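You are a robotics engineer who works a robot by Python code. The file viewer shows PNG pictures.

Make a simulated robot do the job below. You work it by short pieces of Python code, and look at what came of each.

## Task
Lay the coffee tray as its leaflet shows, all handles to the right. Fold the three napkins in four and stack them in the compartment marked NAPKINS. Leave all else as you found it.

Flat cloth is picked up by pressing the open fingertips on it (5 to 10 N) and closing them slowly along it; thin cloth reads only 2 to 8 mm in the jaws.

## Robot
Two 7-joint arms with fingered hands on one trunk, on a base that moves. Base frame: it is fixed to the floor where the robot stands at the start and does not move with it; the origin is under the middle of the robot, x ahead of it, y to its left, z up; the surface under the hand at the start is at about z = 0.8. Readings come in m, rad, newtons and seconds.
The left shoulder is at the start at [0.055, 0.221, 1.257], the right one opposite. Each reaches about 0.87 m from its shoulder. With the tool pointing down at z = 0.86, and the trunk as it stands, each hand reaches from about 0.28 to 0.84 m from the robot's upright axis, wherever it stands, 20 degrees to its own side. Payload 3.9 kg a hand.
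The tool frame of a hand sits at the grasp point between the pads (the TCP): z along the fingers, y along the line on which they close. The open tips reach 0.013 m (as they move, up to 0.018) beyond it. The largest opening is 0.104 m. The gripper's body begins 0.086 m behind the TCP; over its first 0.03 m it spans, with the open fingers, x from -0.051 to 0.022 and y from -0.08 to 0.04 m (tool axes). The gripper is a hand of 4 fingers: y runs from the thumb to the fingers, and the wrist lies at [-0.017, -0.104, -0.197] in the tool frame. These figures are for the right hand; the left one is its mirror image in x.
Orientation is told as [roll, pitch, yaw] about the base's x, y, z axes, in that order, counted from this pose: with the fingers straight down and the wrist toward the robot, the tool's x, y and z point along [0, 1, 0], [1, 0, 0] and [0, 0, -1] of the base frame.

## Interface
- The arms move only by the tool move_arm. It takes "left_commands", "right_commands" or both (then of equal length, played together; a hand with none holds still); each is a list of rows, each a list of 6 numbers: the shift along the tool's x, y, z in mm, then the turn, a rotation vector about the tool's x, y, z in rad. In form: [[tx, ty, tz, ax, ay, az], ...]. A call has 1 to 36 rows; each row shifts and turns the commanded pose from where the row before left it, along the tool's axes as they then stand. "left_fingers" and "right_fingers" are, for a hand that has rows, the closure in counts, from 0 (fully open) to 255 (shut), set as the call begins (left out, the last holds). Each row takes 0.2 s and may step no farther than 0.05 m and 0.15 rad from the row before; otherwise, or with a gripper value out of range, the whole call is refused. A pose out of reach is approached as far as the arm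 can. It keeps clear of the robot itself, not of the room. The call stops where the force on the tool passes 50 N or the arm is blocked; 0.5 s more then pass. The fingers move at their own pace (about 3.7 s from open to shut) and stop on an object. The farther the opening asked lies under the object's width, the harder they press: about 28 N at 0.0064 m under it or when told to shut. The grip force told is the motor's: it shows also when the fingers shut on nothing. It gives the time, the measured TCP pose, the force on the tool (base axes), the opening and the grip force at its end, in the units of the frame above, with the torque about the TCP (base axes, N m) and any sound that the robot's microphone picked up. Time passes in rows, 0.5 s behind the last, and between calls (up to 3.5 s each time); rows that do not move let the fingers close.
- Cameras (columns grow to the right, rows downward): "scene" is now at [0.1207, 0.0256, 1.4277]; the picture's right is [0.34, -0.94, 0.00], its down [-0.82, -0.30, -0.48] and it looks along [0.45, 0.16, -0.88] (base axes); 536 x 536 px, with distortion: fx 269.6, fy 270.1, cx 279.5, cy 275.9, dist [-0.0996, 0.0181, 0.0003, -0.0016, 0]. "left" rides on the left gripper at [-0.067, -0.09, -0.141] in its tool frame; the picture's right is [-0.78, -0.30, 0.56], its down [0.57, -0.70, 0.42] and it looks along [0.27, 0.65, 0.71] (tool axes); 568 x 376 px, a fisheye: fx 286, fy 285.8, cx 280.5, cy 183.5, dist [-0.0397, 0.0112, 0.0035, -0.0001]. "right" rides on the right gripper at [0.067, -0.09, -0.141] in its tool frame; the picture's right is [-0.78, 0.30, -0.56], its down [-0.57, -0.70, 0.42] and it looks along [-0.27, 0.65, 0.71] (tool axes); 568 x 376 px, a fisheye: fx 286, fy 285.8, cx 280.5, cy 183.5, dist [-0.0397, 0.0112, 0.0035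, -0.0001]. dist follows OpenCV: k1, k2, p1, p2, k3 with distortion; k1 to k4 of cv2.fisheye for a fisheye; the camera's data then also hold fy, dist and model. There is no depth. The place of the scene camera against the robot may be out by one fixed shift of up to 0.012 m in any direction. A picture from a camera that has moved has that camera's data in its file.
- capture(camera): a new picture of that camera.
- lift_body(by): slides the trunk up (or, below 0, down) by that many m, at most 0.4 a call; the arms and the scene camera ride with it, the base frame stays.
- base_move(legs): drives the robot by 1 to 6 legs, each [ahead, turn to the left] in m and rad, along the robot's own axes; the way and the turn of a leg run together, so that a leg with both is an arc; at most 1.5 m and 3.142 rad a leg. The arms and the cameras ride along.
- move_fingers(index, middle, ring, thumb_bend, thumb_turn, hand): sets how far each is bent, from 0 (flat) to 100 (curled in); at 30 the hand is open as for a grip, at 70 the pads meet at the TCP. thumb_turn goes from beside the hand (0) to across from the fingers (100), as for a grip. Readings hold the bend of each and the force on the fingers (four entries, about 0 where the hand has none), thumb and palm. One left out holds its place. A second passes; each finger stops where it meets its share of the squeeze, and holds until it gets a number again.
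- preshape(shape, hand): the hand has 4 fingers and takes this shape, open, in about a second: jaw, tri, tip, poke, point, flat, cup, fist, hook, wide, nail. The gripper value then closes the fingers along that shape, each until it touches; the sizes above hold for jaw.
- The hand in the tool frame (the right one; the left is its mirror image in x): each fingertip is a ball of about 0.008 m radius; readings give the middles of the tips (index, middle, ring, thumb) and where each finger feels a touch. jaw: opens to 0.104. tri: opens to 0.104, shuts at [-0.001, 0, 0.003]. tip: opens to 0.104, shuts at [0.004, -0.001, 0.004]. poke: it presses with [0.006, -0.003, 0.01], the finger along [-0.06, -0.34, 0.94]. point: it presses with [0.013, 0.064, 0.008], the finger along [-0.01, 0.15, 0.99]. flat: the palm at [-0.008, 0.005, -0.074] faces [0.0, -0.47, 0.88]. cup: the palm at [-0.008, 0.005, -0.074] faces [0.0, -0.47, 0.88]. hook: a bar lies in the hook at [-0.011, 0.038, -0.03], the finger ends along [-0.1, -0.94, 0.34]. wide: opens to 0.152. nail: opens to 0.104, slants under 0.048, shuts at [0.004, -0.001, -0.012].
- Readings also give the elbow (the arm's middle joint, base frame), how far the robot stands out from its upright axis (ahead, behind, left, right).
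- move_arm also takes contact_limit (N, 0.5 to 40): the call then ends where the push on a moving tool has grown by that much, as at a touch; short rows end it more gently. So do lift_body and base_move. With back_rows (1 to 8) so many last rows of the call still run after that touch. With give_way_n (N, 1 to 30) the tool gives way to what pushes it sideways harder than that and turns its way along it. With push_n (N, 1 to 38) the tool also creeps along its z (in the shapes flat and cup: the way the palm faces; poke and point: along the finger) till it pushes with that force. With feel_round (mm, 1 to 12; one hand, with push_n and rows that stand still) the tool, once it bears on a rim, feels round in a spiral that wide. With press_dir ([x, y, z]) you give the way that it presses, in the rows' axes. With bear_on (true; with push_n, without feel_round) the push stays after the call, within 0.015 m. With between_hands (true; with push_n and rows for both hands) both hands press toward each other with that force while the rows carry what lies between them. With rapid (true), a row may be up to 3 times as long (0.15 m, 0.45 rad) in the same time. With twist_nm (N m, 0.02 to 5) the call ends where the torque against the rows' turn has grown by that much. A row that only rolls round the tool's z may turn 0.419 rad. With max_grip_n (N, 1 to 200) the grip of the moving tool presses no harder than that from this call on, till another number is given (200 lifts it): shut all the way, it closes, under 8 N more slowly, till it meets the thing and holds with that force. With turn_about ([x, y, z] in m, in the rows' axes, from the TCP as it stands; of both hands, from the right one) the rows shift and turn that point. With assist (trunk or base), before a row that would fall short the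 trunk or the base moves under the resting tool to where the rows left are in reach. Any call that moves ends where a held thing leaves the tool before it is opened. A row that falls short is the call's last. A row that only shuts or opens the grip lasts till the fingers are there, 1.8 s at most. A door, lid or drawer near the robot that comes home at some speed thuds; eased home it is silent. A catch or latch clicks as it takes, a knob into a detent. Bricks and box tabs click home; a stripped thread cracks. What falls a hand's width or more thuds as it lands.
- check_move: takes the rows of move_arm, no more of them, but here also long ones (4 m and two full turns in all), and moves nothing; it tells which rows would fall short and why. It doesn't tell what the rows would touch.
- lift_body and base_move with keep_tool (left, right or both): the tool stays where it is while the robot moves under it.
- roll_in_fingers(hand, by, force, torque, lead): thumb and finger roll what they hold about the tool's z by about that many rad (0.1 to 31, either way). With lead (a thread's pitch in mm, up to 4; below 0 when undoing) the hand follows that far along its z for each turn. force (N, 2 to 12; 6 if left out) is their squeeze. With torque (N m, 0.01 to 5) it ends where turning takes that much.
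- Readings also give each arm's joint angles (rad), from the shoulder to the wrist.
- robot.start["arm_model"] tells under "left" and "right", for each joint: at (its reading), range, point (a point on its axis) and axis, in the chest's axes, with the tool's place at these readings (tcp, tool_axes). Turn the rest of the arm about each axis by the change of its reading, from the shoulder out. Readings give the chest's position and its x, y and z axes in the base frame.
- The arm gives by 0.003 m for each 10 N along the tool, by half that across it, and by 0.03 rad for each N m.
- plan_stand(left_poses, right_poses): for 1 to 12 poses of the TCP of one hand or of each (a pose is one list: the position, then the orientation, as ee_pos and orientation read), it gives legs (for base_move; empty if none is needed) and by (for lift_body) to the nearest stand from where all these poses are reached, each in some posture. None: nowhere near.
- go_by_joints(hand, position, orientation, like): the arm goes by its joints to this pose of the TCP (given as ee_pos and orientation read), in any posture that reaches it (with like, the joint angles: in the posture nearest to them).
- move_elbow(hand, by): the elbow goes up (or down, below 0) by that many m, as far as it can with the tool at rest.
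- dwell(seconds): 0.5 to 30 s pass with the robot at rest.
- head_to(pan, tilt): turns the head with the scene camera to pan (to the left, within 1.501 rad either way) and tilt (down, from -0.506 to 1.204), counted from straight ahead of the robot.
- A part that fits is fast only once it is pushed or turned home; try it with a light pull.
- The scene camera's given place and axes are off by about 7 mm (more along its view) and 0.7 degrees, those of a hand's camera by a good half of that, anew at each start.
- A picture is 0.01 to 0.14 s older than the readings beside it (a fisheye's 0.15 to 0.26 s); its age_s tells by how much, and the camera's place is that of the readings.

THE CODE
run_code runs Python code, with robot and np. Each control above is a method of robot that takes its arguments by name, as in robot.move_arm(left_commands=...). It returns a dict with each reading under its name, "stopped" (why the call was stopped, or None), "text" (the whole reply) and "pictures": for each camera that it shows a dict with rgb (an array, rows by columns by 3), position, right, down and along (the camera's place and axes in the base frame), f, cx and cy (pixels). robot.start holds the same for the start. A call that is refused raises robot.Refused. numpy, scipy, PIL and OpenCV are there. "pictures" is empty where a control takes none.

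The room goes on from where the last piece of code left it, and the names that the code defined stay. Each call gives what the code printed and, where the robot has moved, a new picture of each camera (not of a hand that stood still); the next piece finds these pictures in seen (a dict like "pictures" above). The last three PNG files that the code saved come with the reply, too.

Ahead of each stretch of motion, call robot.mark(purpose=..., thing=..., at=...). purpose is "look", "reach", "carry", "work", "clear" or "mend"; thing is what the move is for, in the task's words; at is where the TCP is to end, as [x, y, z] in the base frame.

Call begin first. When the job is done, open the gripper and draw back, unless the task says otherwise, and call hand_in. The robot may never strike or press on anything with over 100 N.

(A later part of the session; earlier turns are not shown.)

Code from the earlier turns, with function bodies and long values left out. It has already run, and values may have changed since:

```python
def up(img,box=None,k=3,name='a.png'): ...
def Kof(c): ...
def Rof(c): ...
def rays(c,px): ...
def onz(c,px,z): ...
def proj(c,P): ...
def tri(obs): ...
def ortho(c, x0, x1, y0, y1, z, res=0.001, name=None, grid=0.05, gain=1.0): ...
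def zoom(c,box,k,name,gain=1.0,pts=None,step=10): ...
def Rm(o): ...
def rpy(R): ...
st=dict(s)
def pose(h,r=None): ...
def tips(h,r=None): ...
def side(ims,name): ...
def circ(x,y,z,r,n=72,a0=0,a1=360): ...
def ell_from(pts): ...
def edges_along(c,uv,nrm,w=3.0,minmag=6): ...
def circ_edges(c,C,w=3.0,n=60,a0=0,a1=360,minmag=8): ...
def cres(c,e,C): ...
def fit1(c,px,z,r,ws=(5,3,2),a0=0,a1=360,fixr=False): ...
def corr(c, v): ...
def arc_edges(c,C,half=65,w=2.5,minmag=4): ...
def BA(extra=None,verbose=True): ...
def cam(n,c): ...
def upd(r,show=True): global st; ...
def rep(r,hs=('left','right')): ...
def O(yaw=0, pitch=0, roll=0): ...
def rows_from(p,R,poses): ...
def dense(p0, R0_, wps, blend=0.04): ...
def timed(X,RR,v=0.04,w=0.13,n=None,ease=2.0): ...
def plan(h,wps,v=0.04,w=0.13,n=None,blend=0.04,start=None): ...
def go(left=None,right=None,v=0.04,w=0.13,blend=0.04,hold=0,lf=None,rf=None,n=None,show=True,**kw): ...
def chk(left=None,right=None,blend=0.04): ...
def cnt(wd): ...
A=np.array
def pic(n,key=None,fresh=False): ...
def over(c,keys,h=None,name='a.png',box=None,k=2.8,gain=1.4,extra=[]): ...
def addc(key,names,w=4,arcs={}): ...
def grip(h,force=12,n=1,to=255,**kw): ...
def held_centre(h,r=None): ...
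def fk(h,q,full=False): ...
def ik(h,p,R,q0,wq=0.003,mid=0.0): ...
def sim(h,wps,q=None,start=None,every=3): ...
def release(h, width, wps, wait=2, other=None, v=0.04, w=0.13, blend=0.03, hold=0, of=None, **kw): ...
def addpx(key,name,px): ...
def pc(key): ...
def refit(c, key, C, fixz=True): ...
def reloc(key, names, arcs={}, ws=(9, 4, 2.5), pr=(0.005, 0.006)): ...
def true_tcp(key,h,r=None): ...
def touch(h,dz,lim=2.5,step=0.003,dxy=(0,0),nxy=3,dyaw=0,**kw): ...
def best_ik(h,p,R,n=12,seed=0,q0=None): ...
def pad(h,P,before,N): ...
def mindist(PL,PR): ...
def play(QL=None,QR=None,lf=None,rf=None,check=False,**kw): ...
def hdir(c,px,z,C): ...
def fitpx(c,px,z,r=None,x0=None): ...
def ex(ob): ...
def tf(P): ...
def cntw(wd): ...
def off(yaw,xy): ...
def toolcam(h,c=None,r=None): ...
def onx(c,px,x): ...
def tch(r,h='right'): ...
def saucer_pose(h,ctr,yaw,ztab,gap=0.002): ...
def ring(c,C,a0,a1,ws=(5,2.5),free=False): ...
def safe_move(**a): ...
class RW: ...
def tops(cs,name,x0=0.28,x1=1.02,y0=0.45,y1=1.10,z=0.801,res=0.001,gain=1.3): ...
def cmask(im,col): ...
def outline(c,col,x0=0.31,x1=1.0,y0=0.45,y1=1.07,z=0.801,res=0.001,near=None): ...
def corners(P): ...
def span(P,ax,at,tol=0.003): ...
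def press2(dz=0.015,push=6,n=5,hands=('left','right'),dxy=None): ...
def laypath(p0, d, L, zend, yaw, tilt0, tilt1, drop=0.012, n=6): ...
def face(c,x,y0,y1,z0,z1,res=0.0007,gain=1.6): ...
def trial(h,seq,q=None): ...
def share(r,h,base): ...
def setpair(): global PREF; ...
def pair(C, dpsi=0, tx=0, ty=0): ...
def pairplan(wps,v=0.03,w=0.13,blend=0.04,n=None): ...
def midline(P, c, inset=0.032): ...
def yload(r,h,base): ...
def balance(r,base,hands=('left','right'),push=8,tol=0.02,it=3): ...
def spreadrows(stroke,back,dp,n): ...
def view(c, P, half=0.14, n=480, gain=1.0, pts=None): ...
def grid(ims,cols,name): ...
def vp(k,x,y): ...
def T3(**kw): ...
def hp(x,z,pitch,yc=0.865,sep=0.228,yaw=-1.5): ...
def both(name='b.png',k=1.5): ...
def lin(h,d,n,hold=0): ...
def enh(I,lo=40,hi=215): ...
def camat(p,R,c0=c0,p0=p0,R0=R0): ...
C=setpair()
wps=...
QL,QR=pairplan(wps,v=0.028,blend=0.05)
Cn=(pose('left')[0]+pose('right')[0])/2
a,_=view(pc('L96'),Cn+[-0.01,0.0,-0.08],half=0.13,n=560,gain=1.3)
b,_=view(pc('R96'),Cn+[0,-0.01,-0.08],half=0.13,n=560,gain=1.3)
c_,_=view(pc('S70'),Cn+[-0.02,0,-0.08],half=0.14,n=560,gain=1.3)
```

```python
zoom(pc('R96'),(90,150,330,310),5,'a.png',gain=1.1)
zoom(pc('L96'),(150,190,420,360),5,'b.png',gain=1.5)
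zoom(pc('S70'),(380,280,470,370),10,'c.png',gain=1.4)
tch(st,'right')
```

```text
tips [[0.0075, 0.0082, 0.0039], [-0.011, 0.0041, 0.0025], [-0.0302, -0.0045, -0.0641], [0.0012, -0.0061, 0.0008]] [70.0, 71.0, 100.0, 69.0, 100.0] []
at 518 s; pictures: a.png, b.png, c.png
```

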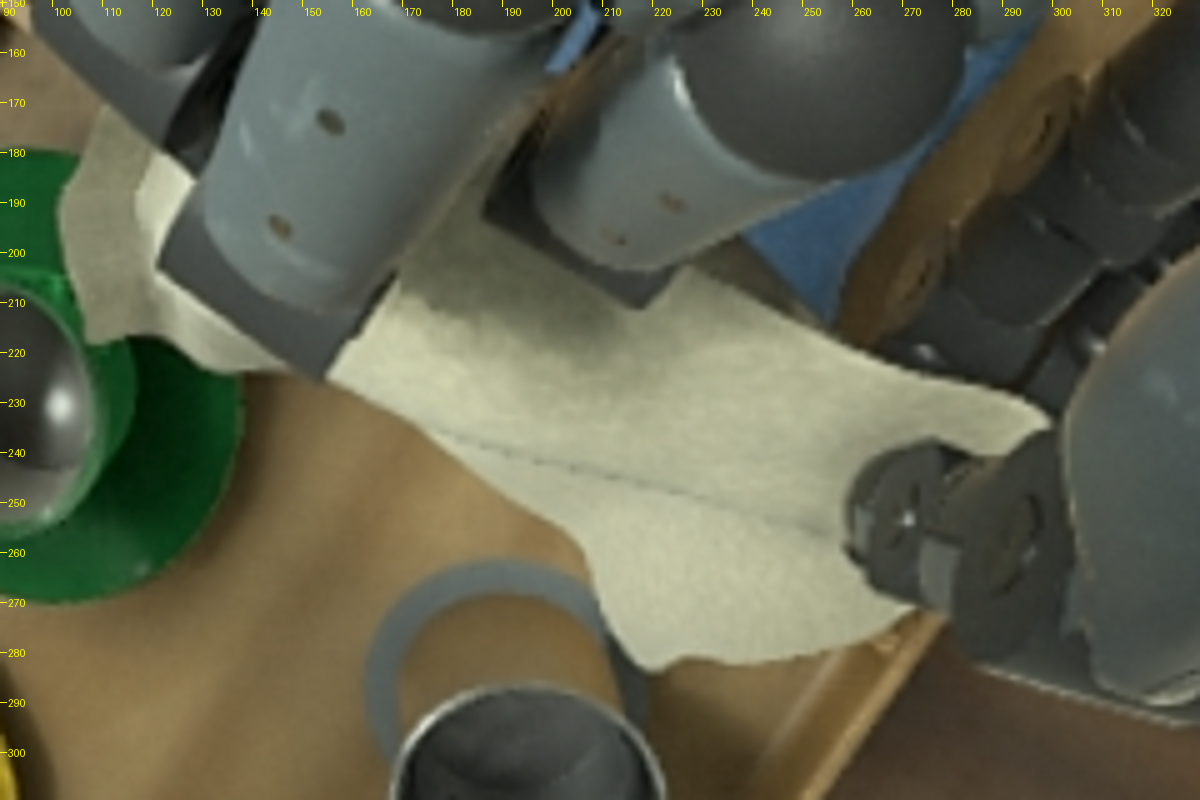

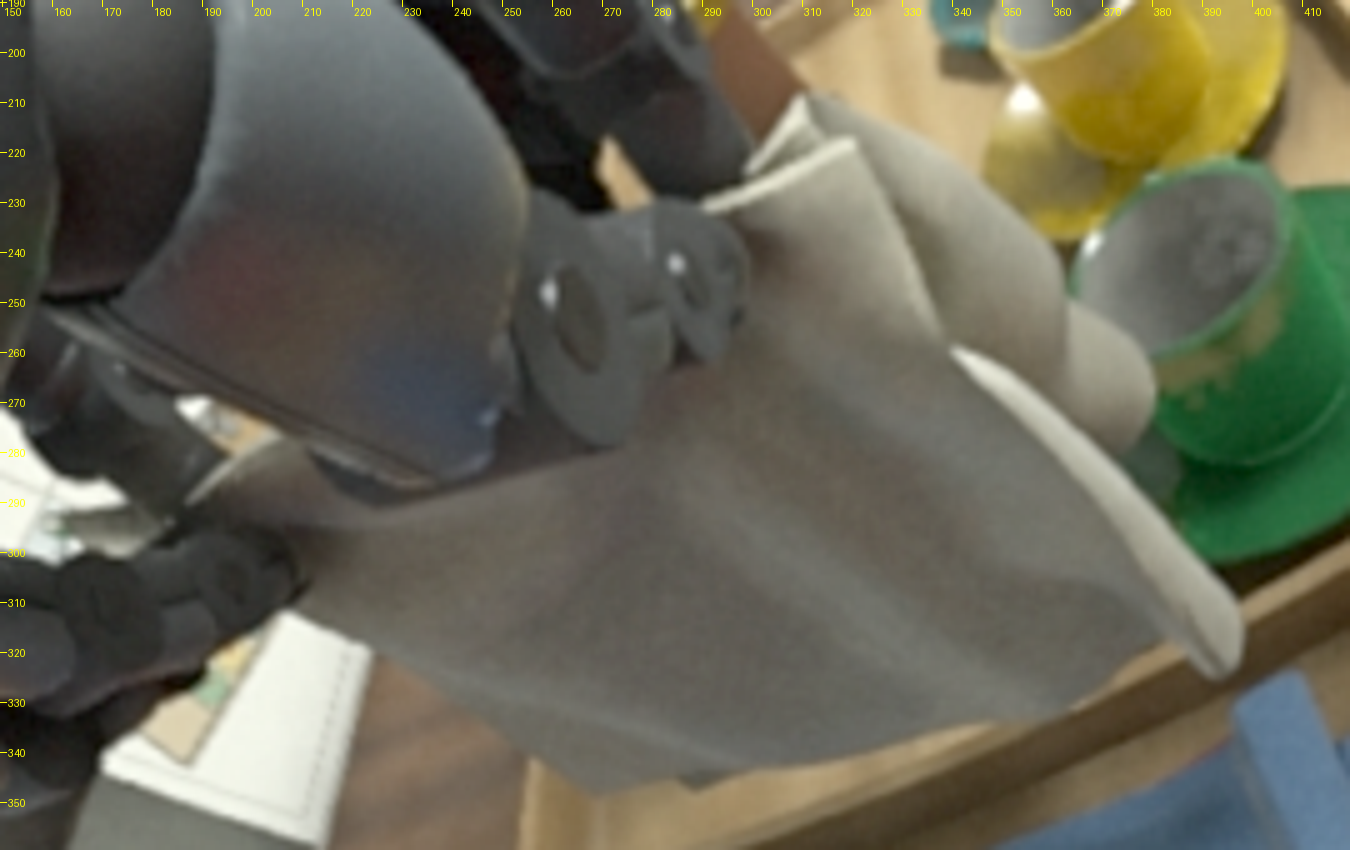

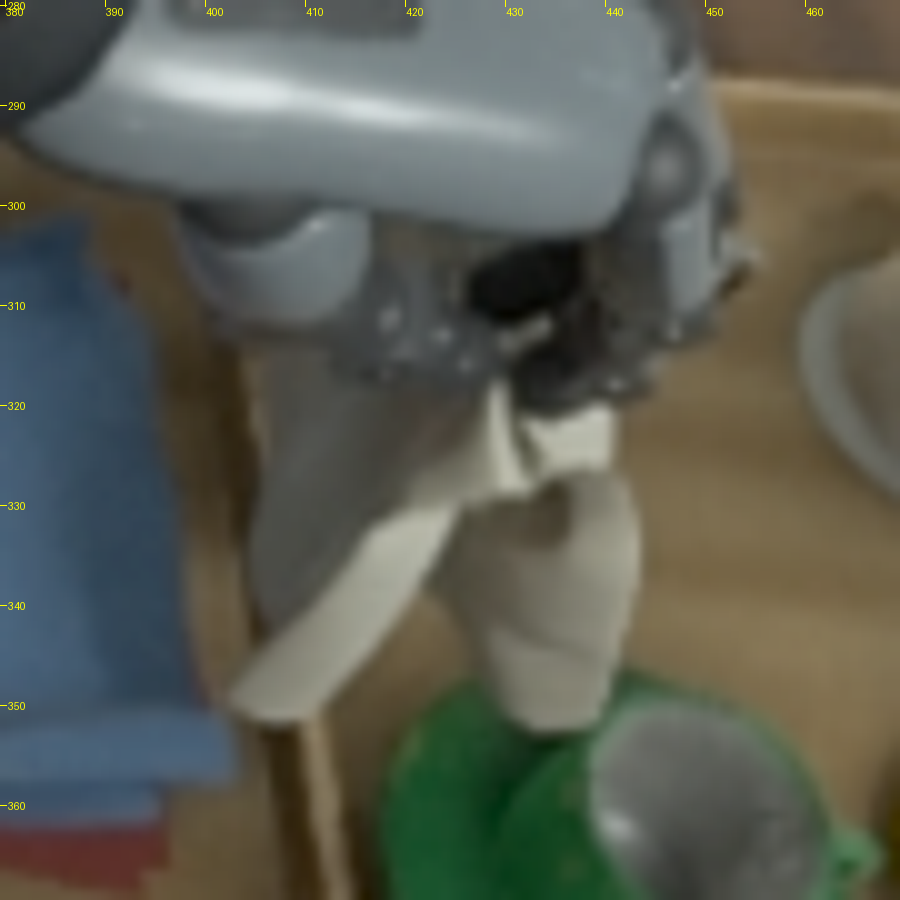

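```python
L_,R_c,S_=pc('L96'),pc('R96'),pc('S70')
print('left-half near',tri([(L_,(393,324)),(S_,(405,351))]))
print('right-half near',tri([(L_,(375,278)),(S_,(434,352))]))
print('right-half near b',tri([(R_c,(107,217)),(S_,(438,350))]))
def onx(c,px,x):
    d=rays(c,px)[0]; p=A(c['position']); return p+d*(x-p[0])/d[0]
for x in(0.545,0.555,0.565): print(x,'Lfar',np.round(onx(L_,(268,348),x),3),'inner',np.round(onx(L_,(288,347),x),3),'Rfar',np.round(onx(R_c,(219,283),x),3))
for z in (0.86,0.87,0.88): print(z,np.round(onz(L_,(268,348),z),3),np.round(onz(L_,(288,347),z),3),np.round(onz(L_,(360,333),z),3),np.round(onz(R_c,(219,283),z),3))
tops([pc('S69'),pc('L95')],'c.png',0.32,0.66,0.36,0.70,0.832,0.0005,1.2)
```

```text
left-half near (array([0.4306, 0.5052, 0.8452]), [0.8147003038284004, 0.35556099696015436])
right-half near (array([0.4316, 0.4366, 0.8451]), [0.37128451944403085, 0.18558227289627877])
right-half near b (array([0.4208, 0.4497, 0.8864]), [0.3283643741764464, 0.17845458737700384])
0.545 Lfar [0.545 0.499 0.888] inner [0.545 0.481 0.856] Rfar [0.545 0.46  0.904]
0.555 Lfar [0.555 0.489 0.877] inner [0.555 0.47  0.843] Rfar [0.555 0.453 0.873]
0.565 Lfar [0.565 0.479 0.866] inner [0.565 0.459 0.83 ] Rfar [0.565 0.446 0.841]
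0.86 [0.571 0.474 0.86 ] [0.542 0.484 0.86 ] [0.458 0.507 0.86 ] [0.559 0.45  0.86 ]
0.87 [0.561 0.483 0.87 ] [0.534 0.493 0.87 ] [0.455 0.515 0.87 ] [0.556 0.452 0.87 ]
0.88 [0.552 0.492 0.88 ] [0.526 0.501 0.88 ] [0.451 0.522 0.88 ] [0.553 0.454 0.88 ]
at 518 s; pictures: c.png
```

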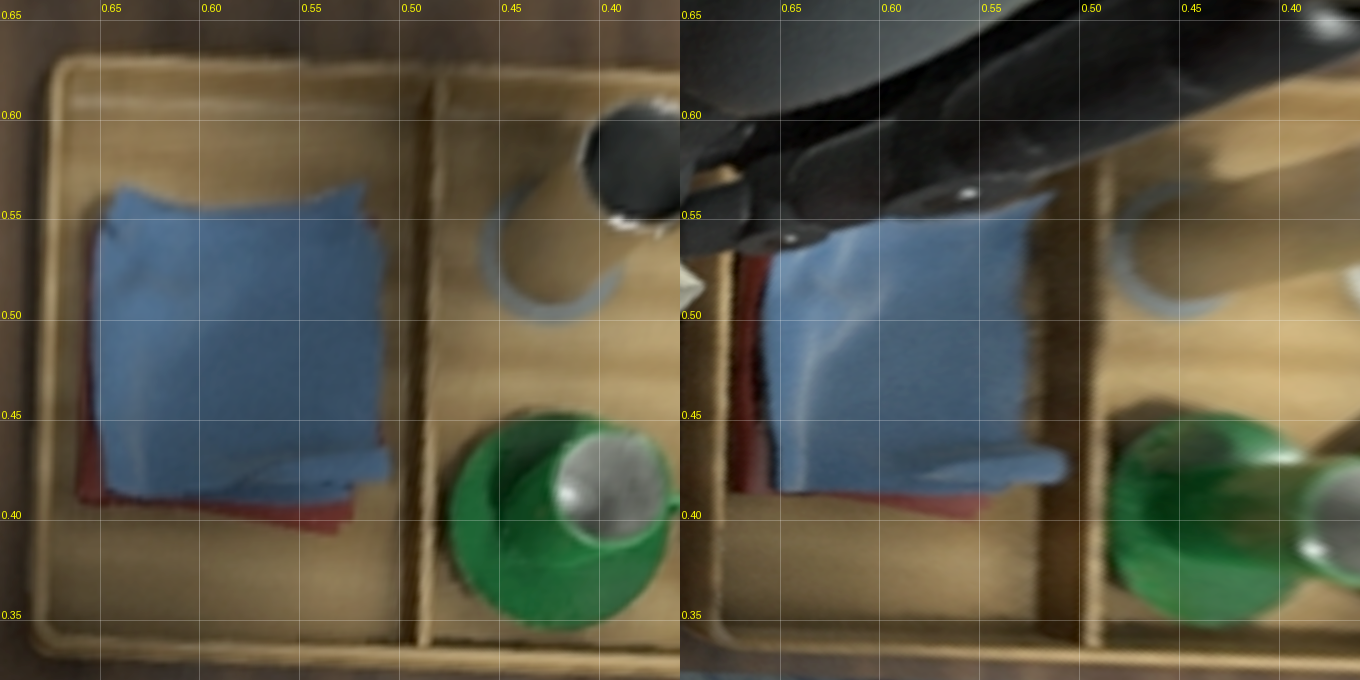

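```python
robot.mark(purpose='carry',thing='beige napkin',at=[0.484,0.628,0.866])
wps=[(A([0.485,0.532,0.963]),-2,-30),(A([0.484,0.572,0.932]),-2,-30),(A([0.484,0.607,0.895]),-2,-28),(A([0.484,0.626,0.868]),-2,-26)]
QL,QR=pairplan(wps,v=0.016,blend=0.02); print(len(QL))
r=play(QL,QR)
pic('left','L97',fresh=True); pic('right','R97',fresh=True); pic('scene','S71',fresh=True)
tops([pc('S71'),pc('R97')],'c.png',0.34,0.64,0.42,0.72,0.835,0.0004,1.2)
```

```text
13
t 521.5 stopped: None
  left [0.4373 0.6246 0.8681] [  0.4 -26.  -91. ] F [-0.2, -0.2, -0.3] w 0.0065 g 14.6 ff [0.0, 0.0, 0.0, 0.1, 0.0, 0.0] el [0.3189, 1.1232, 1.0599]
  right [0.5299 0.6266 0.8685] [-1.1 25.6 89.2] F [0.6, -1.2, 0.6] w 0.0019 g 15.2 ff [0.1, 0.1, 0.1, 0.1, 0.1, 0.0] el [0.3261, 0.3449, 1.1449]
  > left joints allow a turn about the tool's z of: [1.222, -1.396]
  > right joints allow a turn about the tool's z of: [1.396, -2.269]
at 521 s; pictures: scene, right, left, c.png
```

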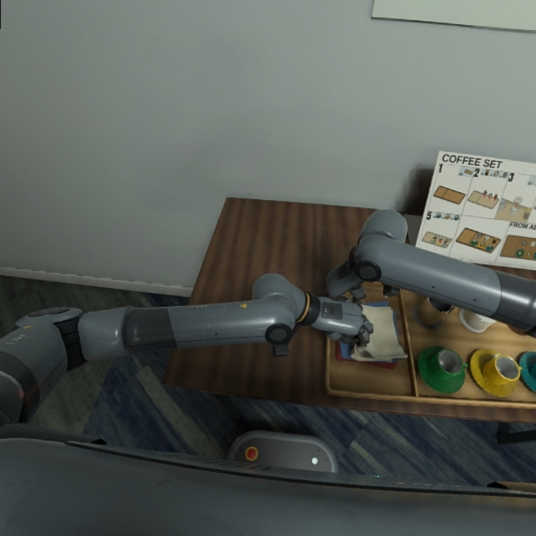

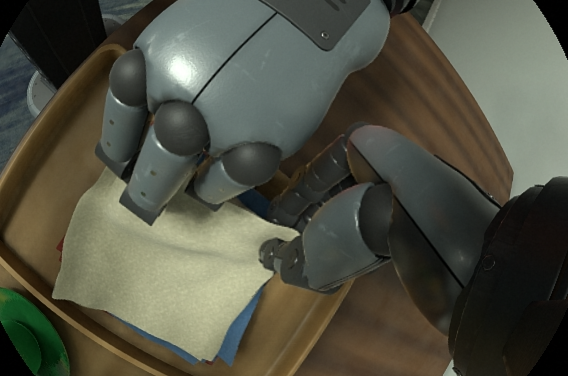

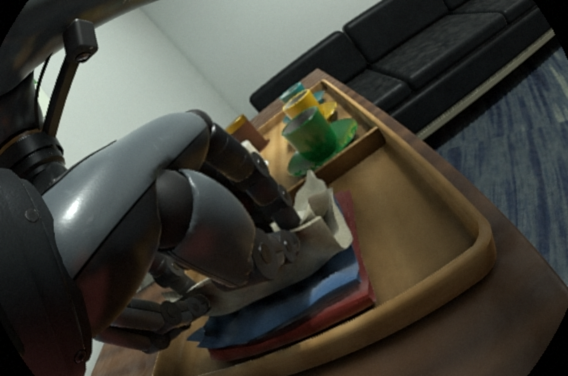

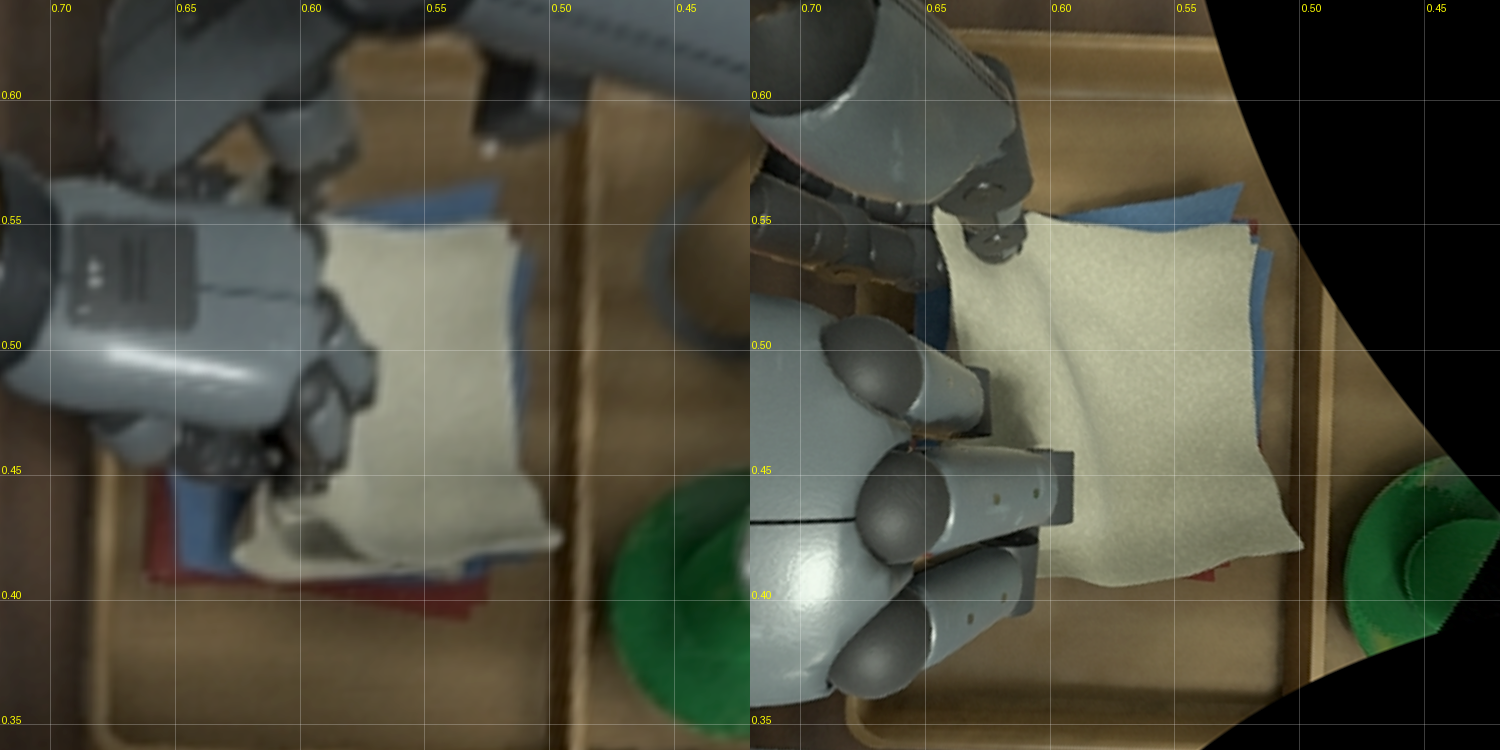

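```python
zoom(pc('L97'),(170,160,400,370),5,'b.png',gain=1.5)
a,_=view(pc('S71'),A([0.44,0.59,0.84]),half=0.1,n=800,gain=1.3); a.save('a.png')
```

```text
at 521 s; pictures: b.png, a.png
```

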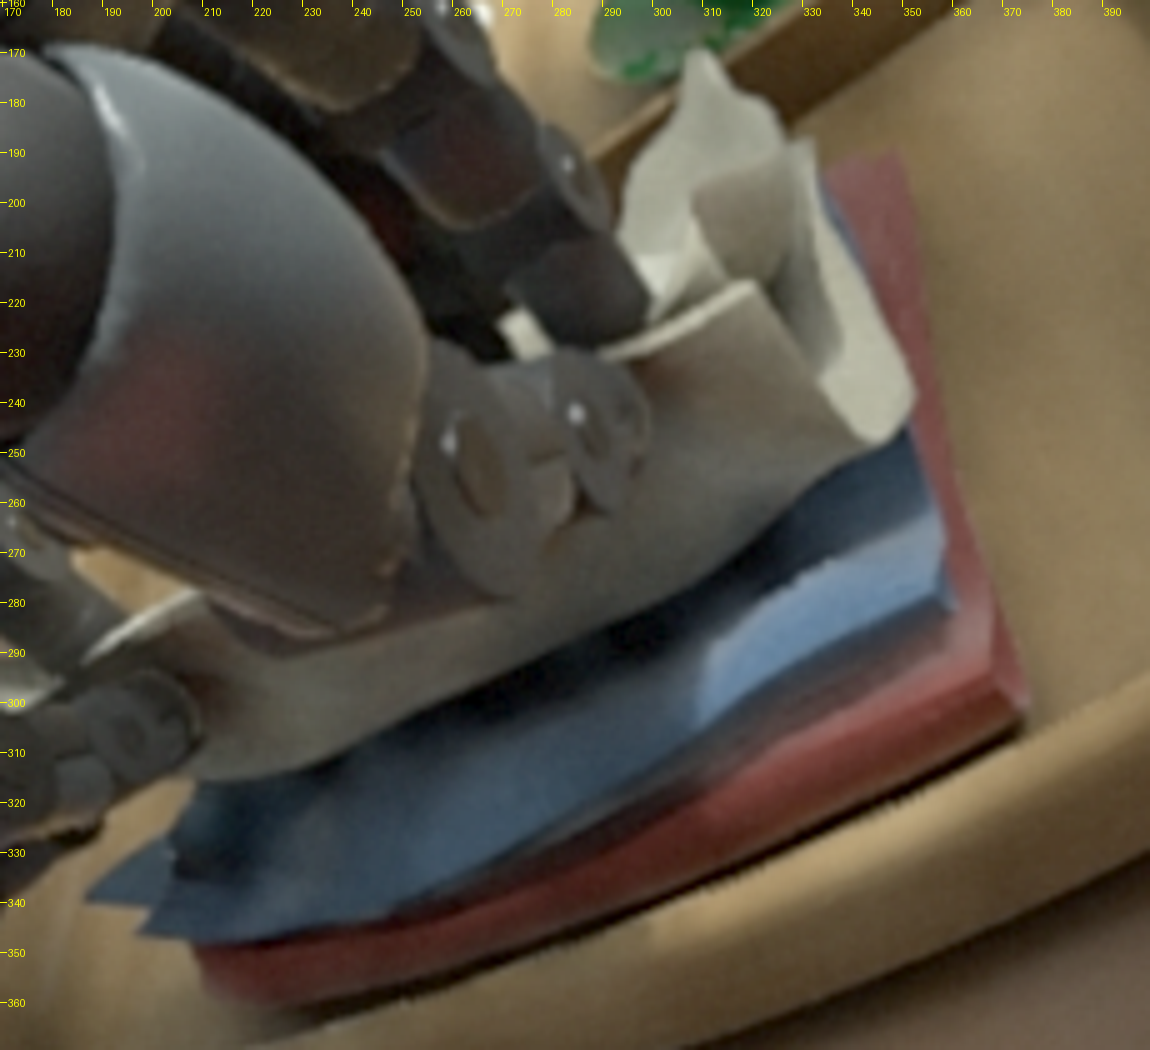

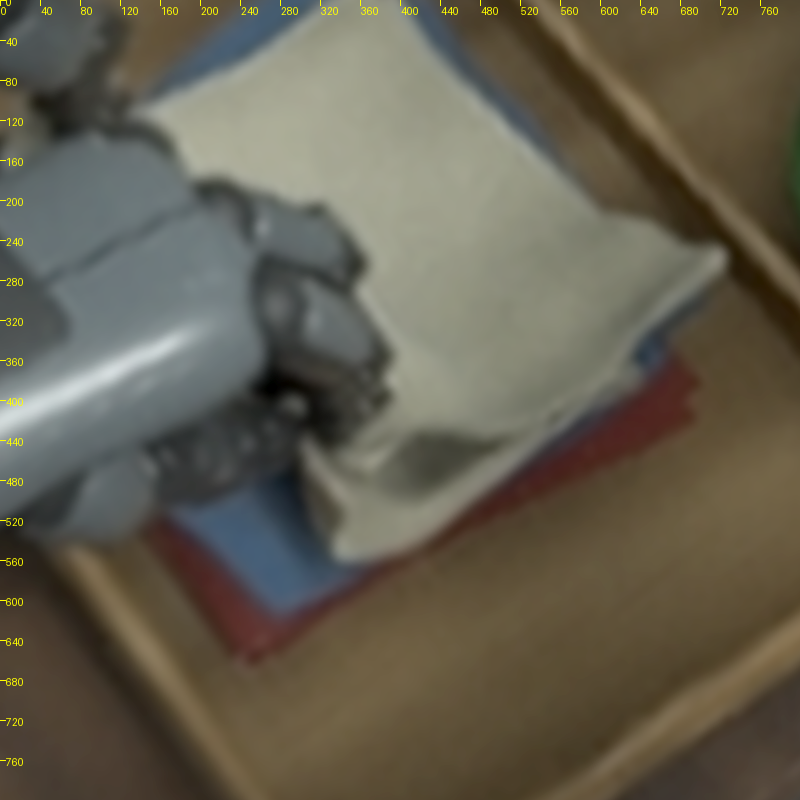

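```python
QL,QR=pairplan([(A([0.484,0.641,0.859]),-2,-28)],v=0.007)
r=play(QL,QR)
robot.mark(purpose='clear',thing='beige napkin',at=[0.484,0.72,0.93])
C0=A([0.484,0.641,0.859])
QL=[];QR=[]
for d in [(0,0.001,0.001),(0,.004,.004),(0,.009,.008),(0,.017,.011),(0,.026,.016),(0,.037,.025),(0,.049,.037),(0,.064,.053),(0,.08,.07)]:
    l,r_=pair(C0+A(d),-2,-28); QL.append(l); QR.append(r_)
r=play(QL,QR,lf=cnt(0.036),rf=cnt(0.036))
pic('left','L98',fresh=True); pic('right','R98',fresh=True); pic('scene','S72',fresh=True)
tops([pc('S72'),pc('R98')],'c.png',0.34,0.64,0.42,0.72,0.835,0.0004,1.2)
```

```text
t 522.8 stopped: None
  left [0.4378 0.6401 0.8583] [  0.4 -28.  -90.3] F [0.2, 0.1, -0.1] w 0.0065 g 15.2 ff [0.0, 0.0, 0.1, 0.1, 0.0, 0.0] el [0.3138, 1.137, 1.0659]
  right [0.5303 0.6428 0.8587] [-1.  27.4 89.2] F [0.9, -0.9, 0.4] w 0.0019 g 14.9 ff [0.0, 0.0, 0.0, 0.0, 0.0, 0.0] el [0.336, 0.3601, 1.137]
  > left joints allow a turn about the tool's z of: [1.222, -1.222]
  > right joints allow a turn about the tool's z of: [1.396, -2.269]
t 525.2 stopped: None
  left [0.4371 0.719  0.9291] [  0.3 -28.  -90.7] F [-0.1, -0.1, -0.6] w 0.034 g 0.0 ff [0.0, 0.0, 0.1, 0.0, 0.1, 0.1] el [0.2959, 1.2091, 1.134]
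  right [0.5309 0.7212 0.9287] [-1.  27.8 89.3] F [1.1, -0.6, 0.8] w 0.0362 g 0.0 ff [0.1, 0.0, 0.1, 0.0, 0.0, 0.0] el [0.3792, 0.4091, 1.1472]
  > left joints allow a turn about the tool's z of: [1.222, 0.0]
  > right joints allow a turn about the tool's z of: [1.396, -2.269]
at 525 s; pictures: scene, right, left, c.png
```

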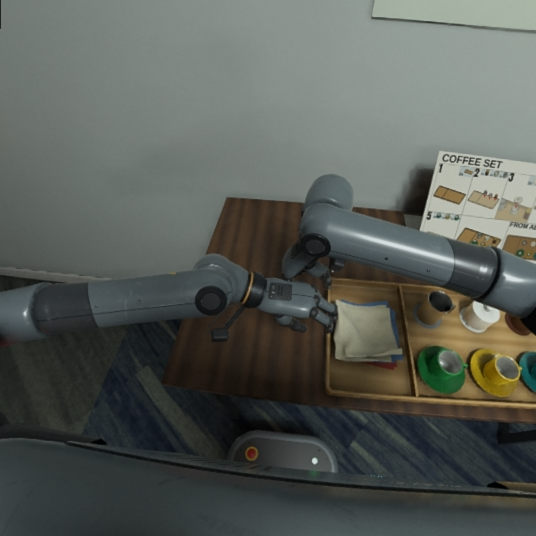

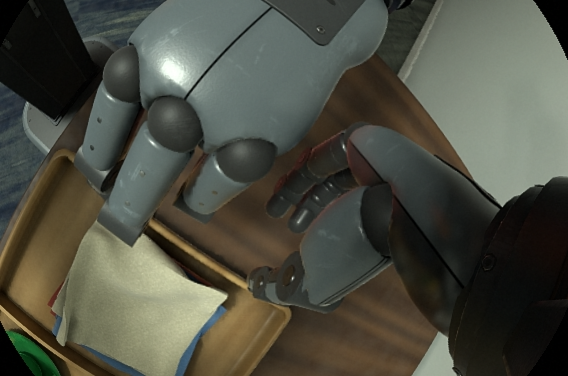

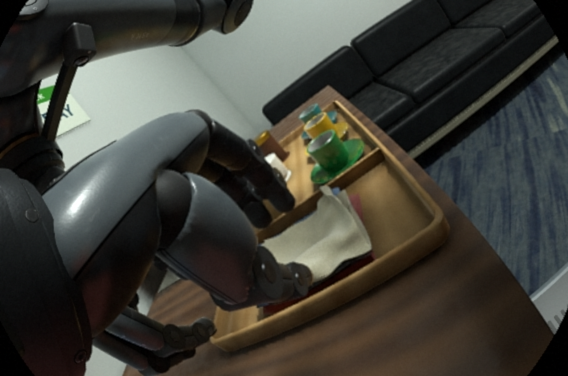

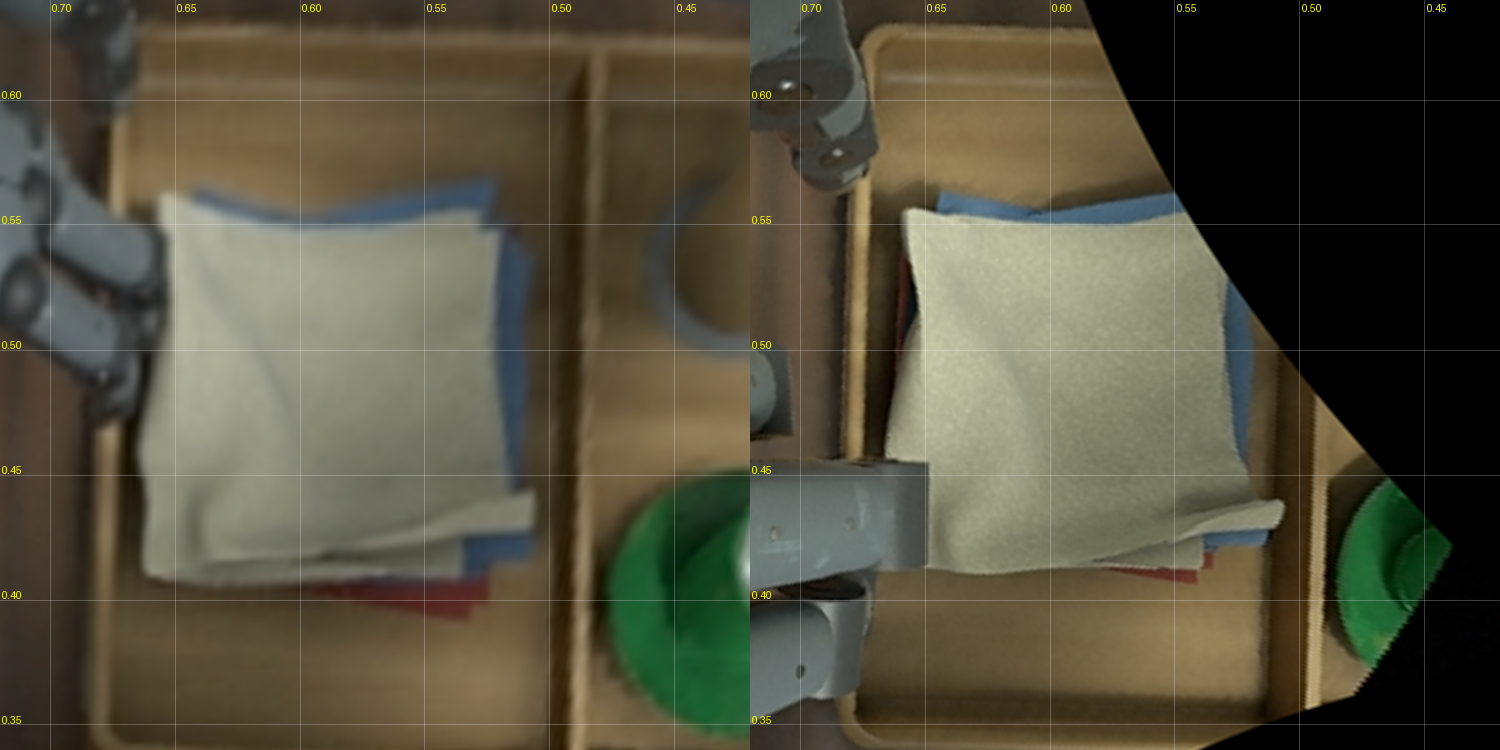

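```python
robot.mark(purpose='clear',thing='napkins',at=[0.42,0.85,1.0])
L=[(A([0.42,0.86,0.975]),O(-75,-16)),(A([0.39,0.97,0.99]),O(-55,-8))]
R_=[(A([0.52,0.735,0.985]),O(75,14)),(A([0.44,0.735,1.01]),O(45,0))]
PL=plan('left',L,0.035,0.12,11,0.04); PR=plan('right',R_,0.035,0.12,11,0.04)
print(len(PL),len(PR),mindist(PL,PR)); r=play(PL,PR,check=True)
```

```text
11 11 [0.09 0.09 0.1  0.1  0.1  0.1  0.11 0.14 0.17 0.19 0.2 ]
every row is in reach
left fingertips at the last pose, as now bent (base frame): [[0.399, 0.944, 0.99], [0.415, 0.956, 0.99], [0.407, 1.0, 1.043], [0.376, 0.992, 0.984]]
right fingertips at the last pose, as now bent (base frame): [[0.451, 0.76, 1.006], [0.465, 0.746, 1.006], [0.455, 0.709, 1.064], [0.42, 0.717, 1.007]]
at 525 s; pictures: scene
```

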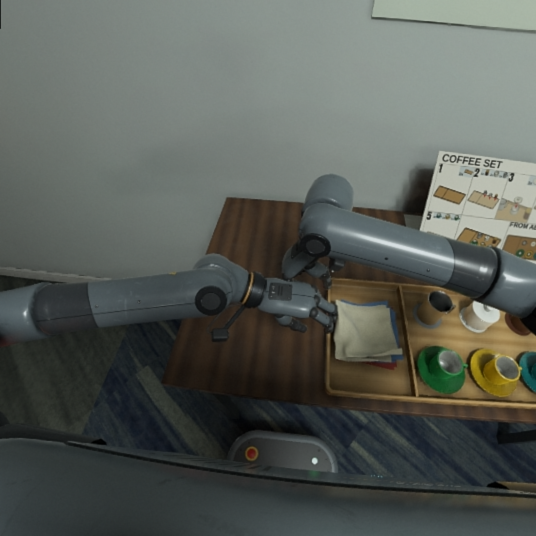

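```python
R_=[(A([0.535,0.73,0.985]),O(78,14)),(A([0.45,0.735,1.01]),O(45,0))]
PR=plan('right',R_,0.035,0.12,11,0.04); print(mindist(PL,PR))
r=play(PL,PR,lf=0,rf=0)
pic('left','L99',fresh=True); pic('right','R99',fresh=True); pic('scene','S73',fresh=True)
zoom(pc('S73'),(300,230,536,430),5,'a.png',gain=1.2)
```

```text
[0.09 0.1  0.11 0.11 0.11 0.11 0.12 0.14 0.17 0.2  0.2 ]
t 529.6 stopped: None
  left [0.3913 0.9715 0.9907] [  0.2  -8.1 -55.4] F [-0.3, 0.0, -0.2] w 0.0963 g 0.1 ff [0.0, 0.1, 0.1, 0.1, 0.0, 0.1] el [0.0801, 1.2509, 1.3421]
  right [0.4493 0.7356 1.0103] [ 0.1  0.  45. ] F [0.9, -0.5, 0.2] w 0.1031 g 0.1 ff [0.0, 0.0, 0.0, 0.1, 0.1, 0.1] el [0.19, 0.4799, 0.975]
  > left joints allow a turn about the tool's z of: [4.014, 0.0]
  > right joints allow a turn about the tool's z of: [1.047, -4.014]
at 530 s; pictures: scene, right, left, a.png
```

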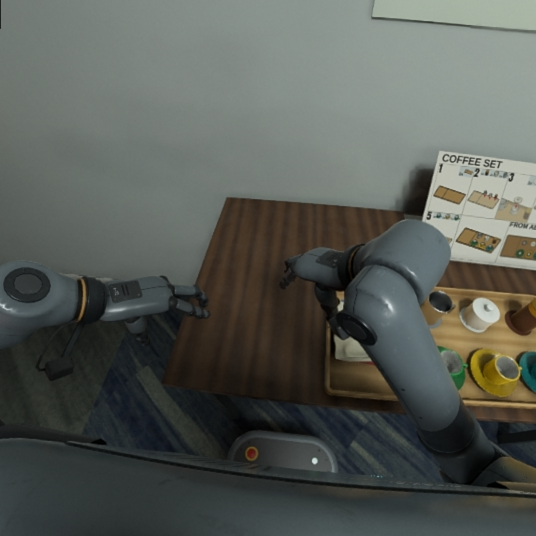

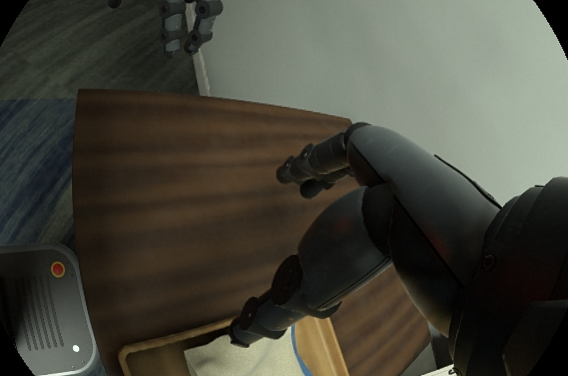

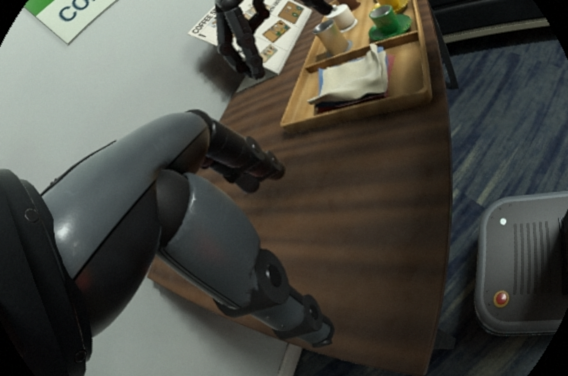

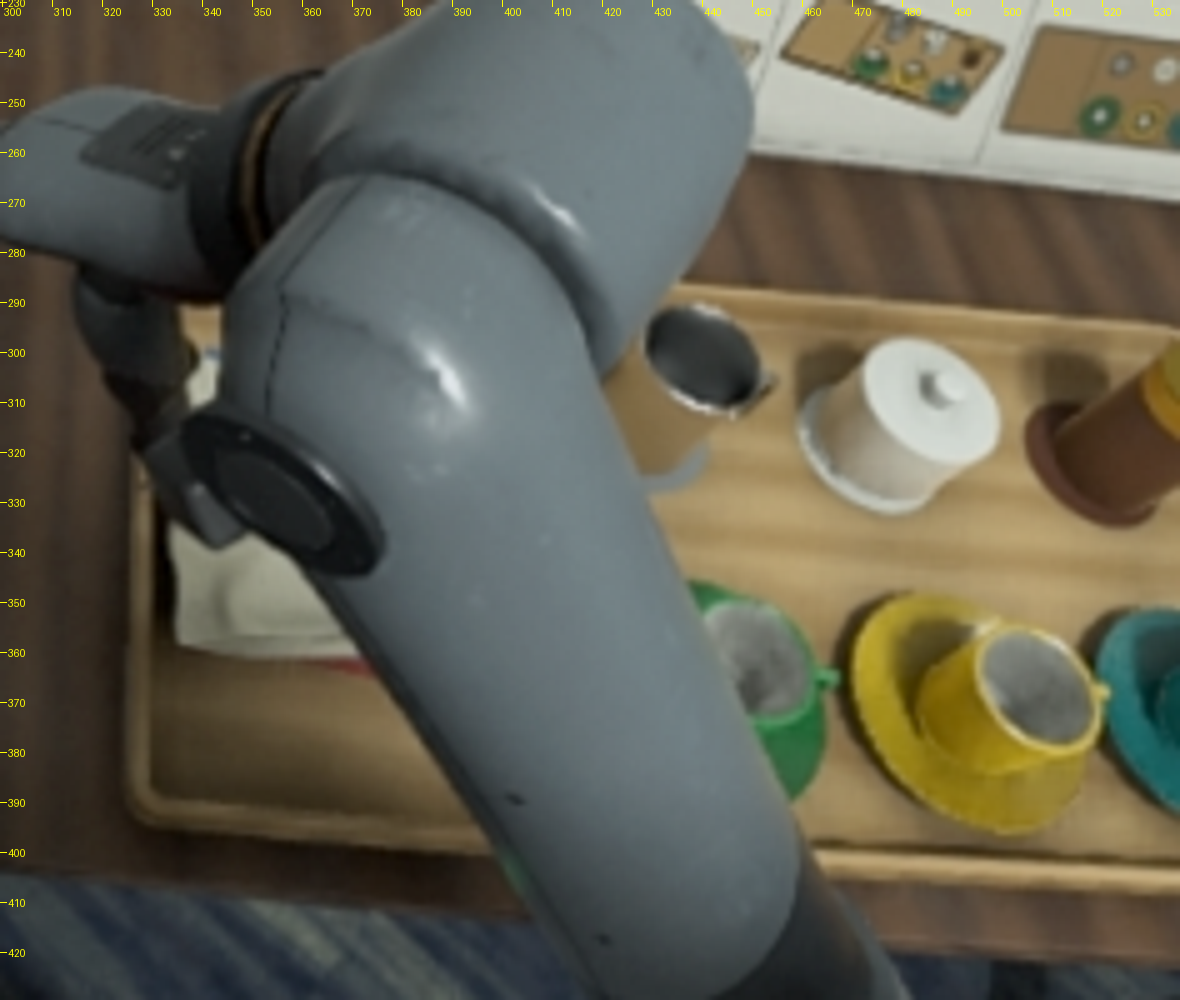

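```python
a,_=view(pc('L99'),A([0.485,0.58,0.825]),half=0.15,n=700,gain=1.2)
b,_=view(pc('L98'),A([0.47,0.40,0.83]),half=0.22,n=700,gain=1.2)
side([a,b],'a.png')
tops([pc('S59'),pc('S72'),pc('R96')],'c.png',0.32,0.66,0.10,0.70,0.83,0.001,1.2)
```

```text
at 530 s; pictures: a.png, c.png
```

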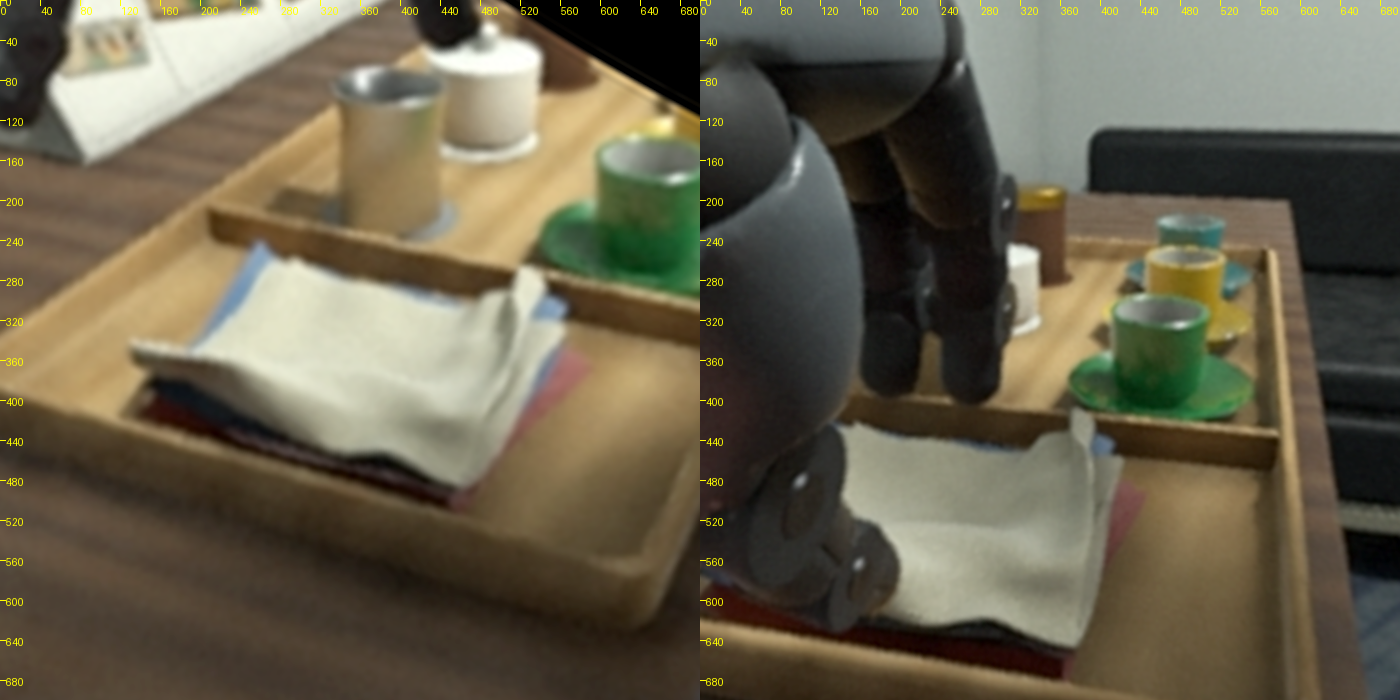

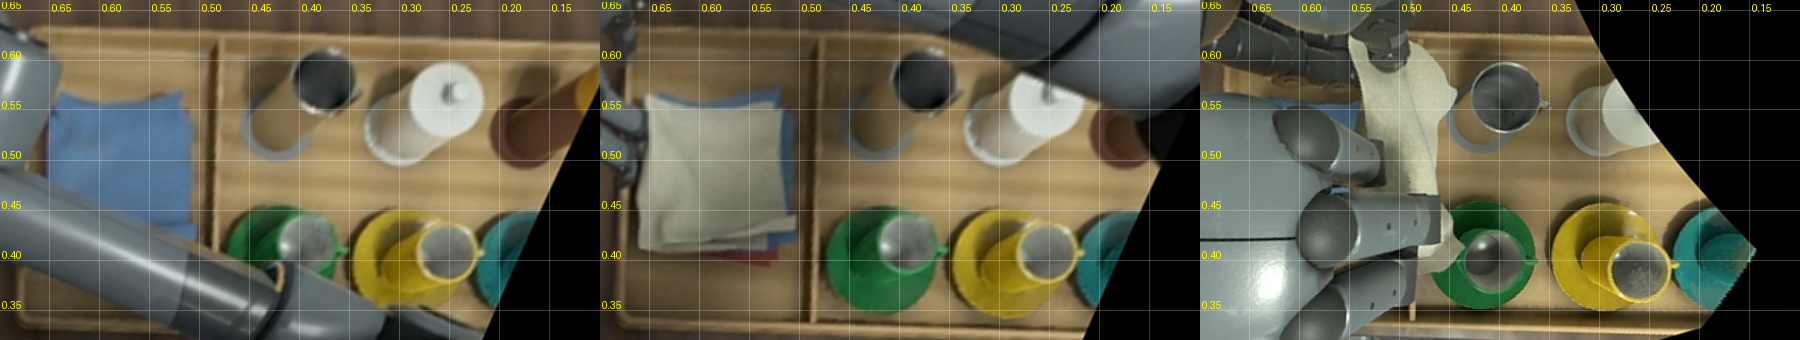

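Request:
hand_in()

```text
Handed in.
```

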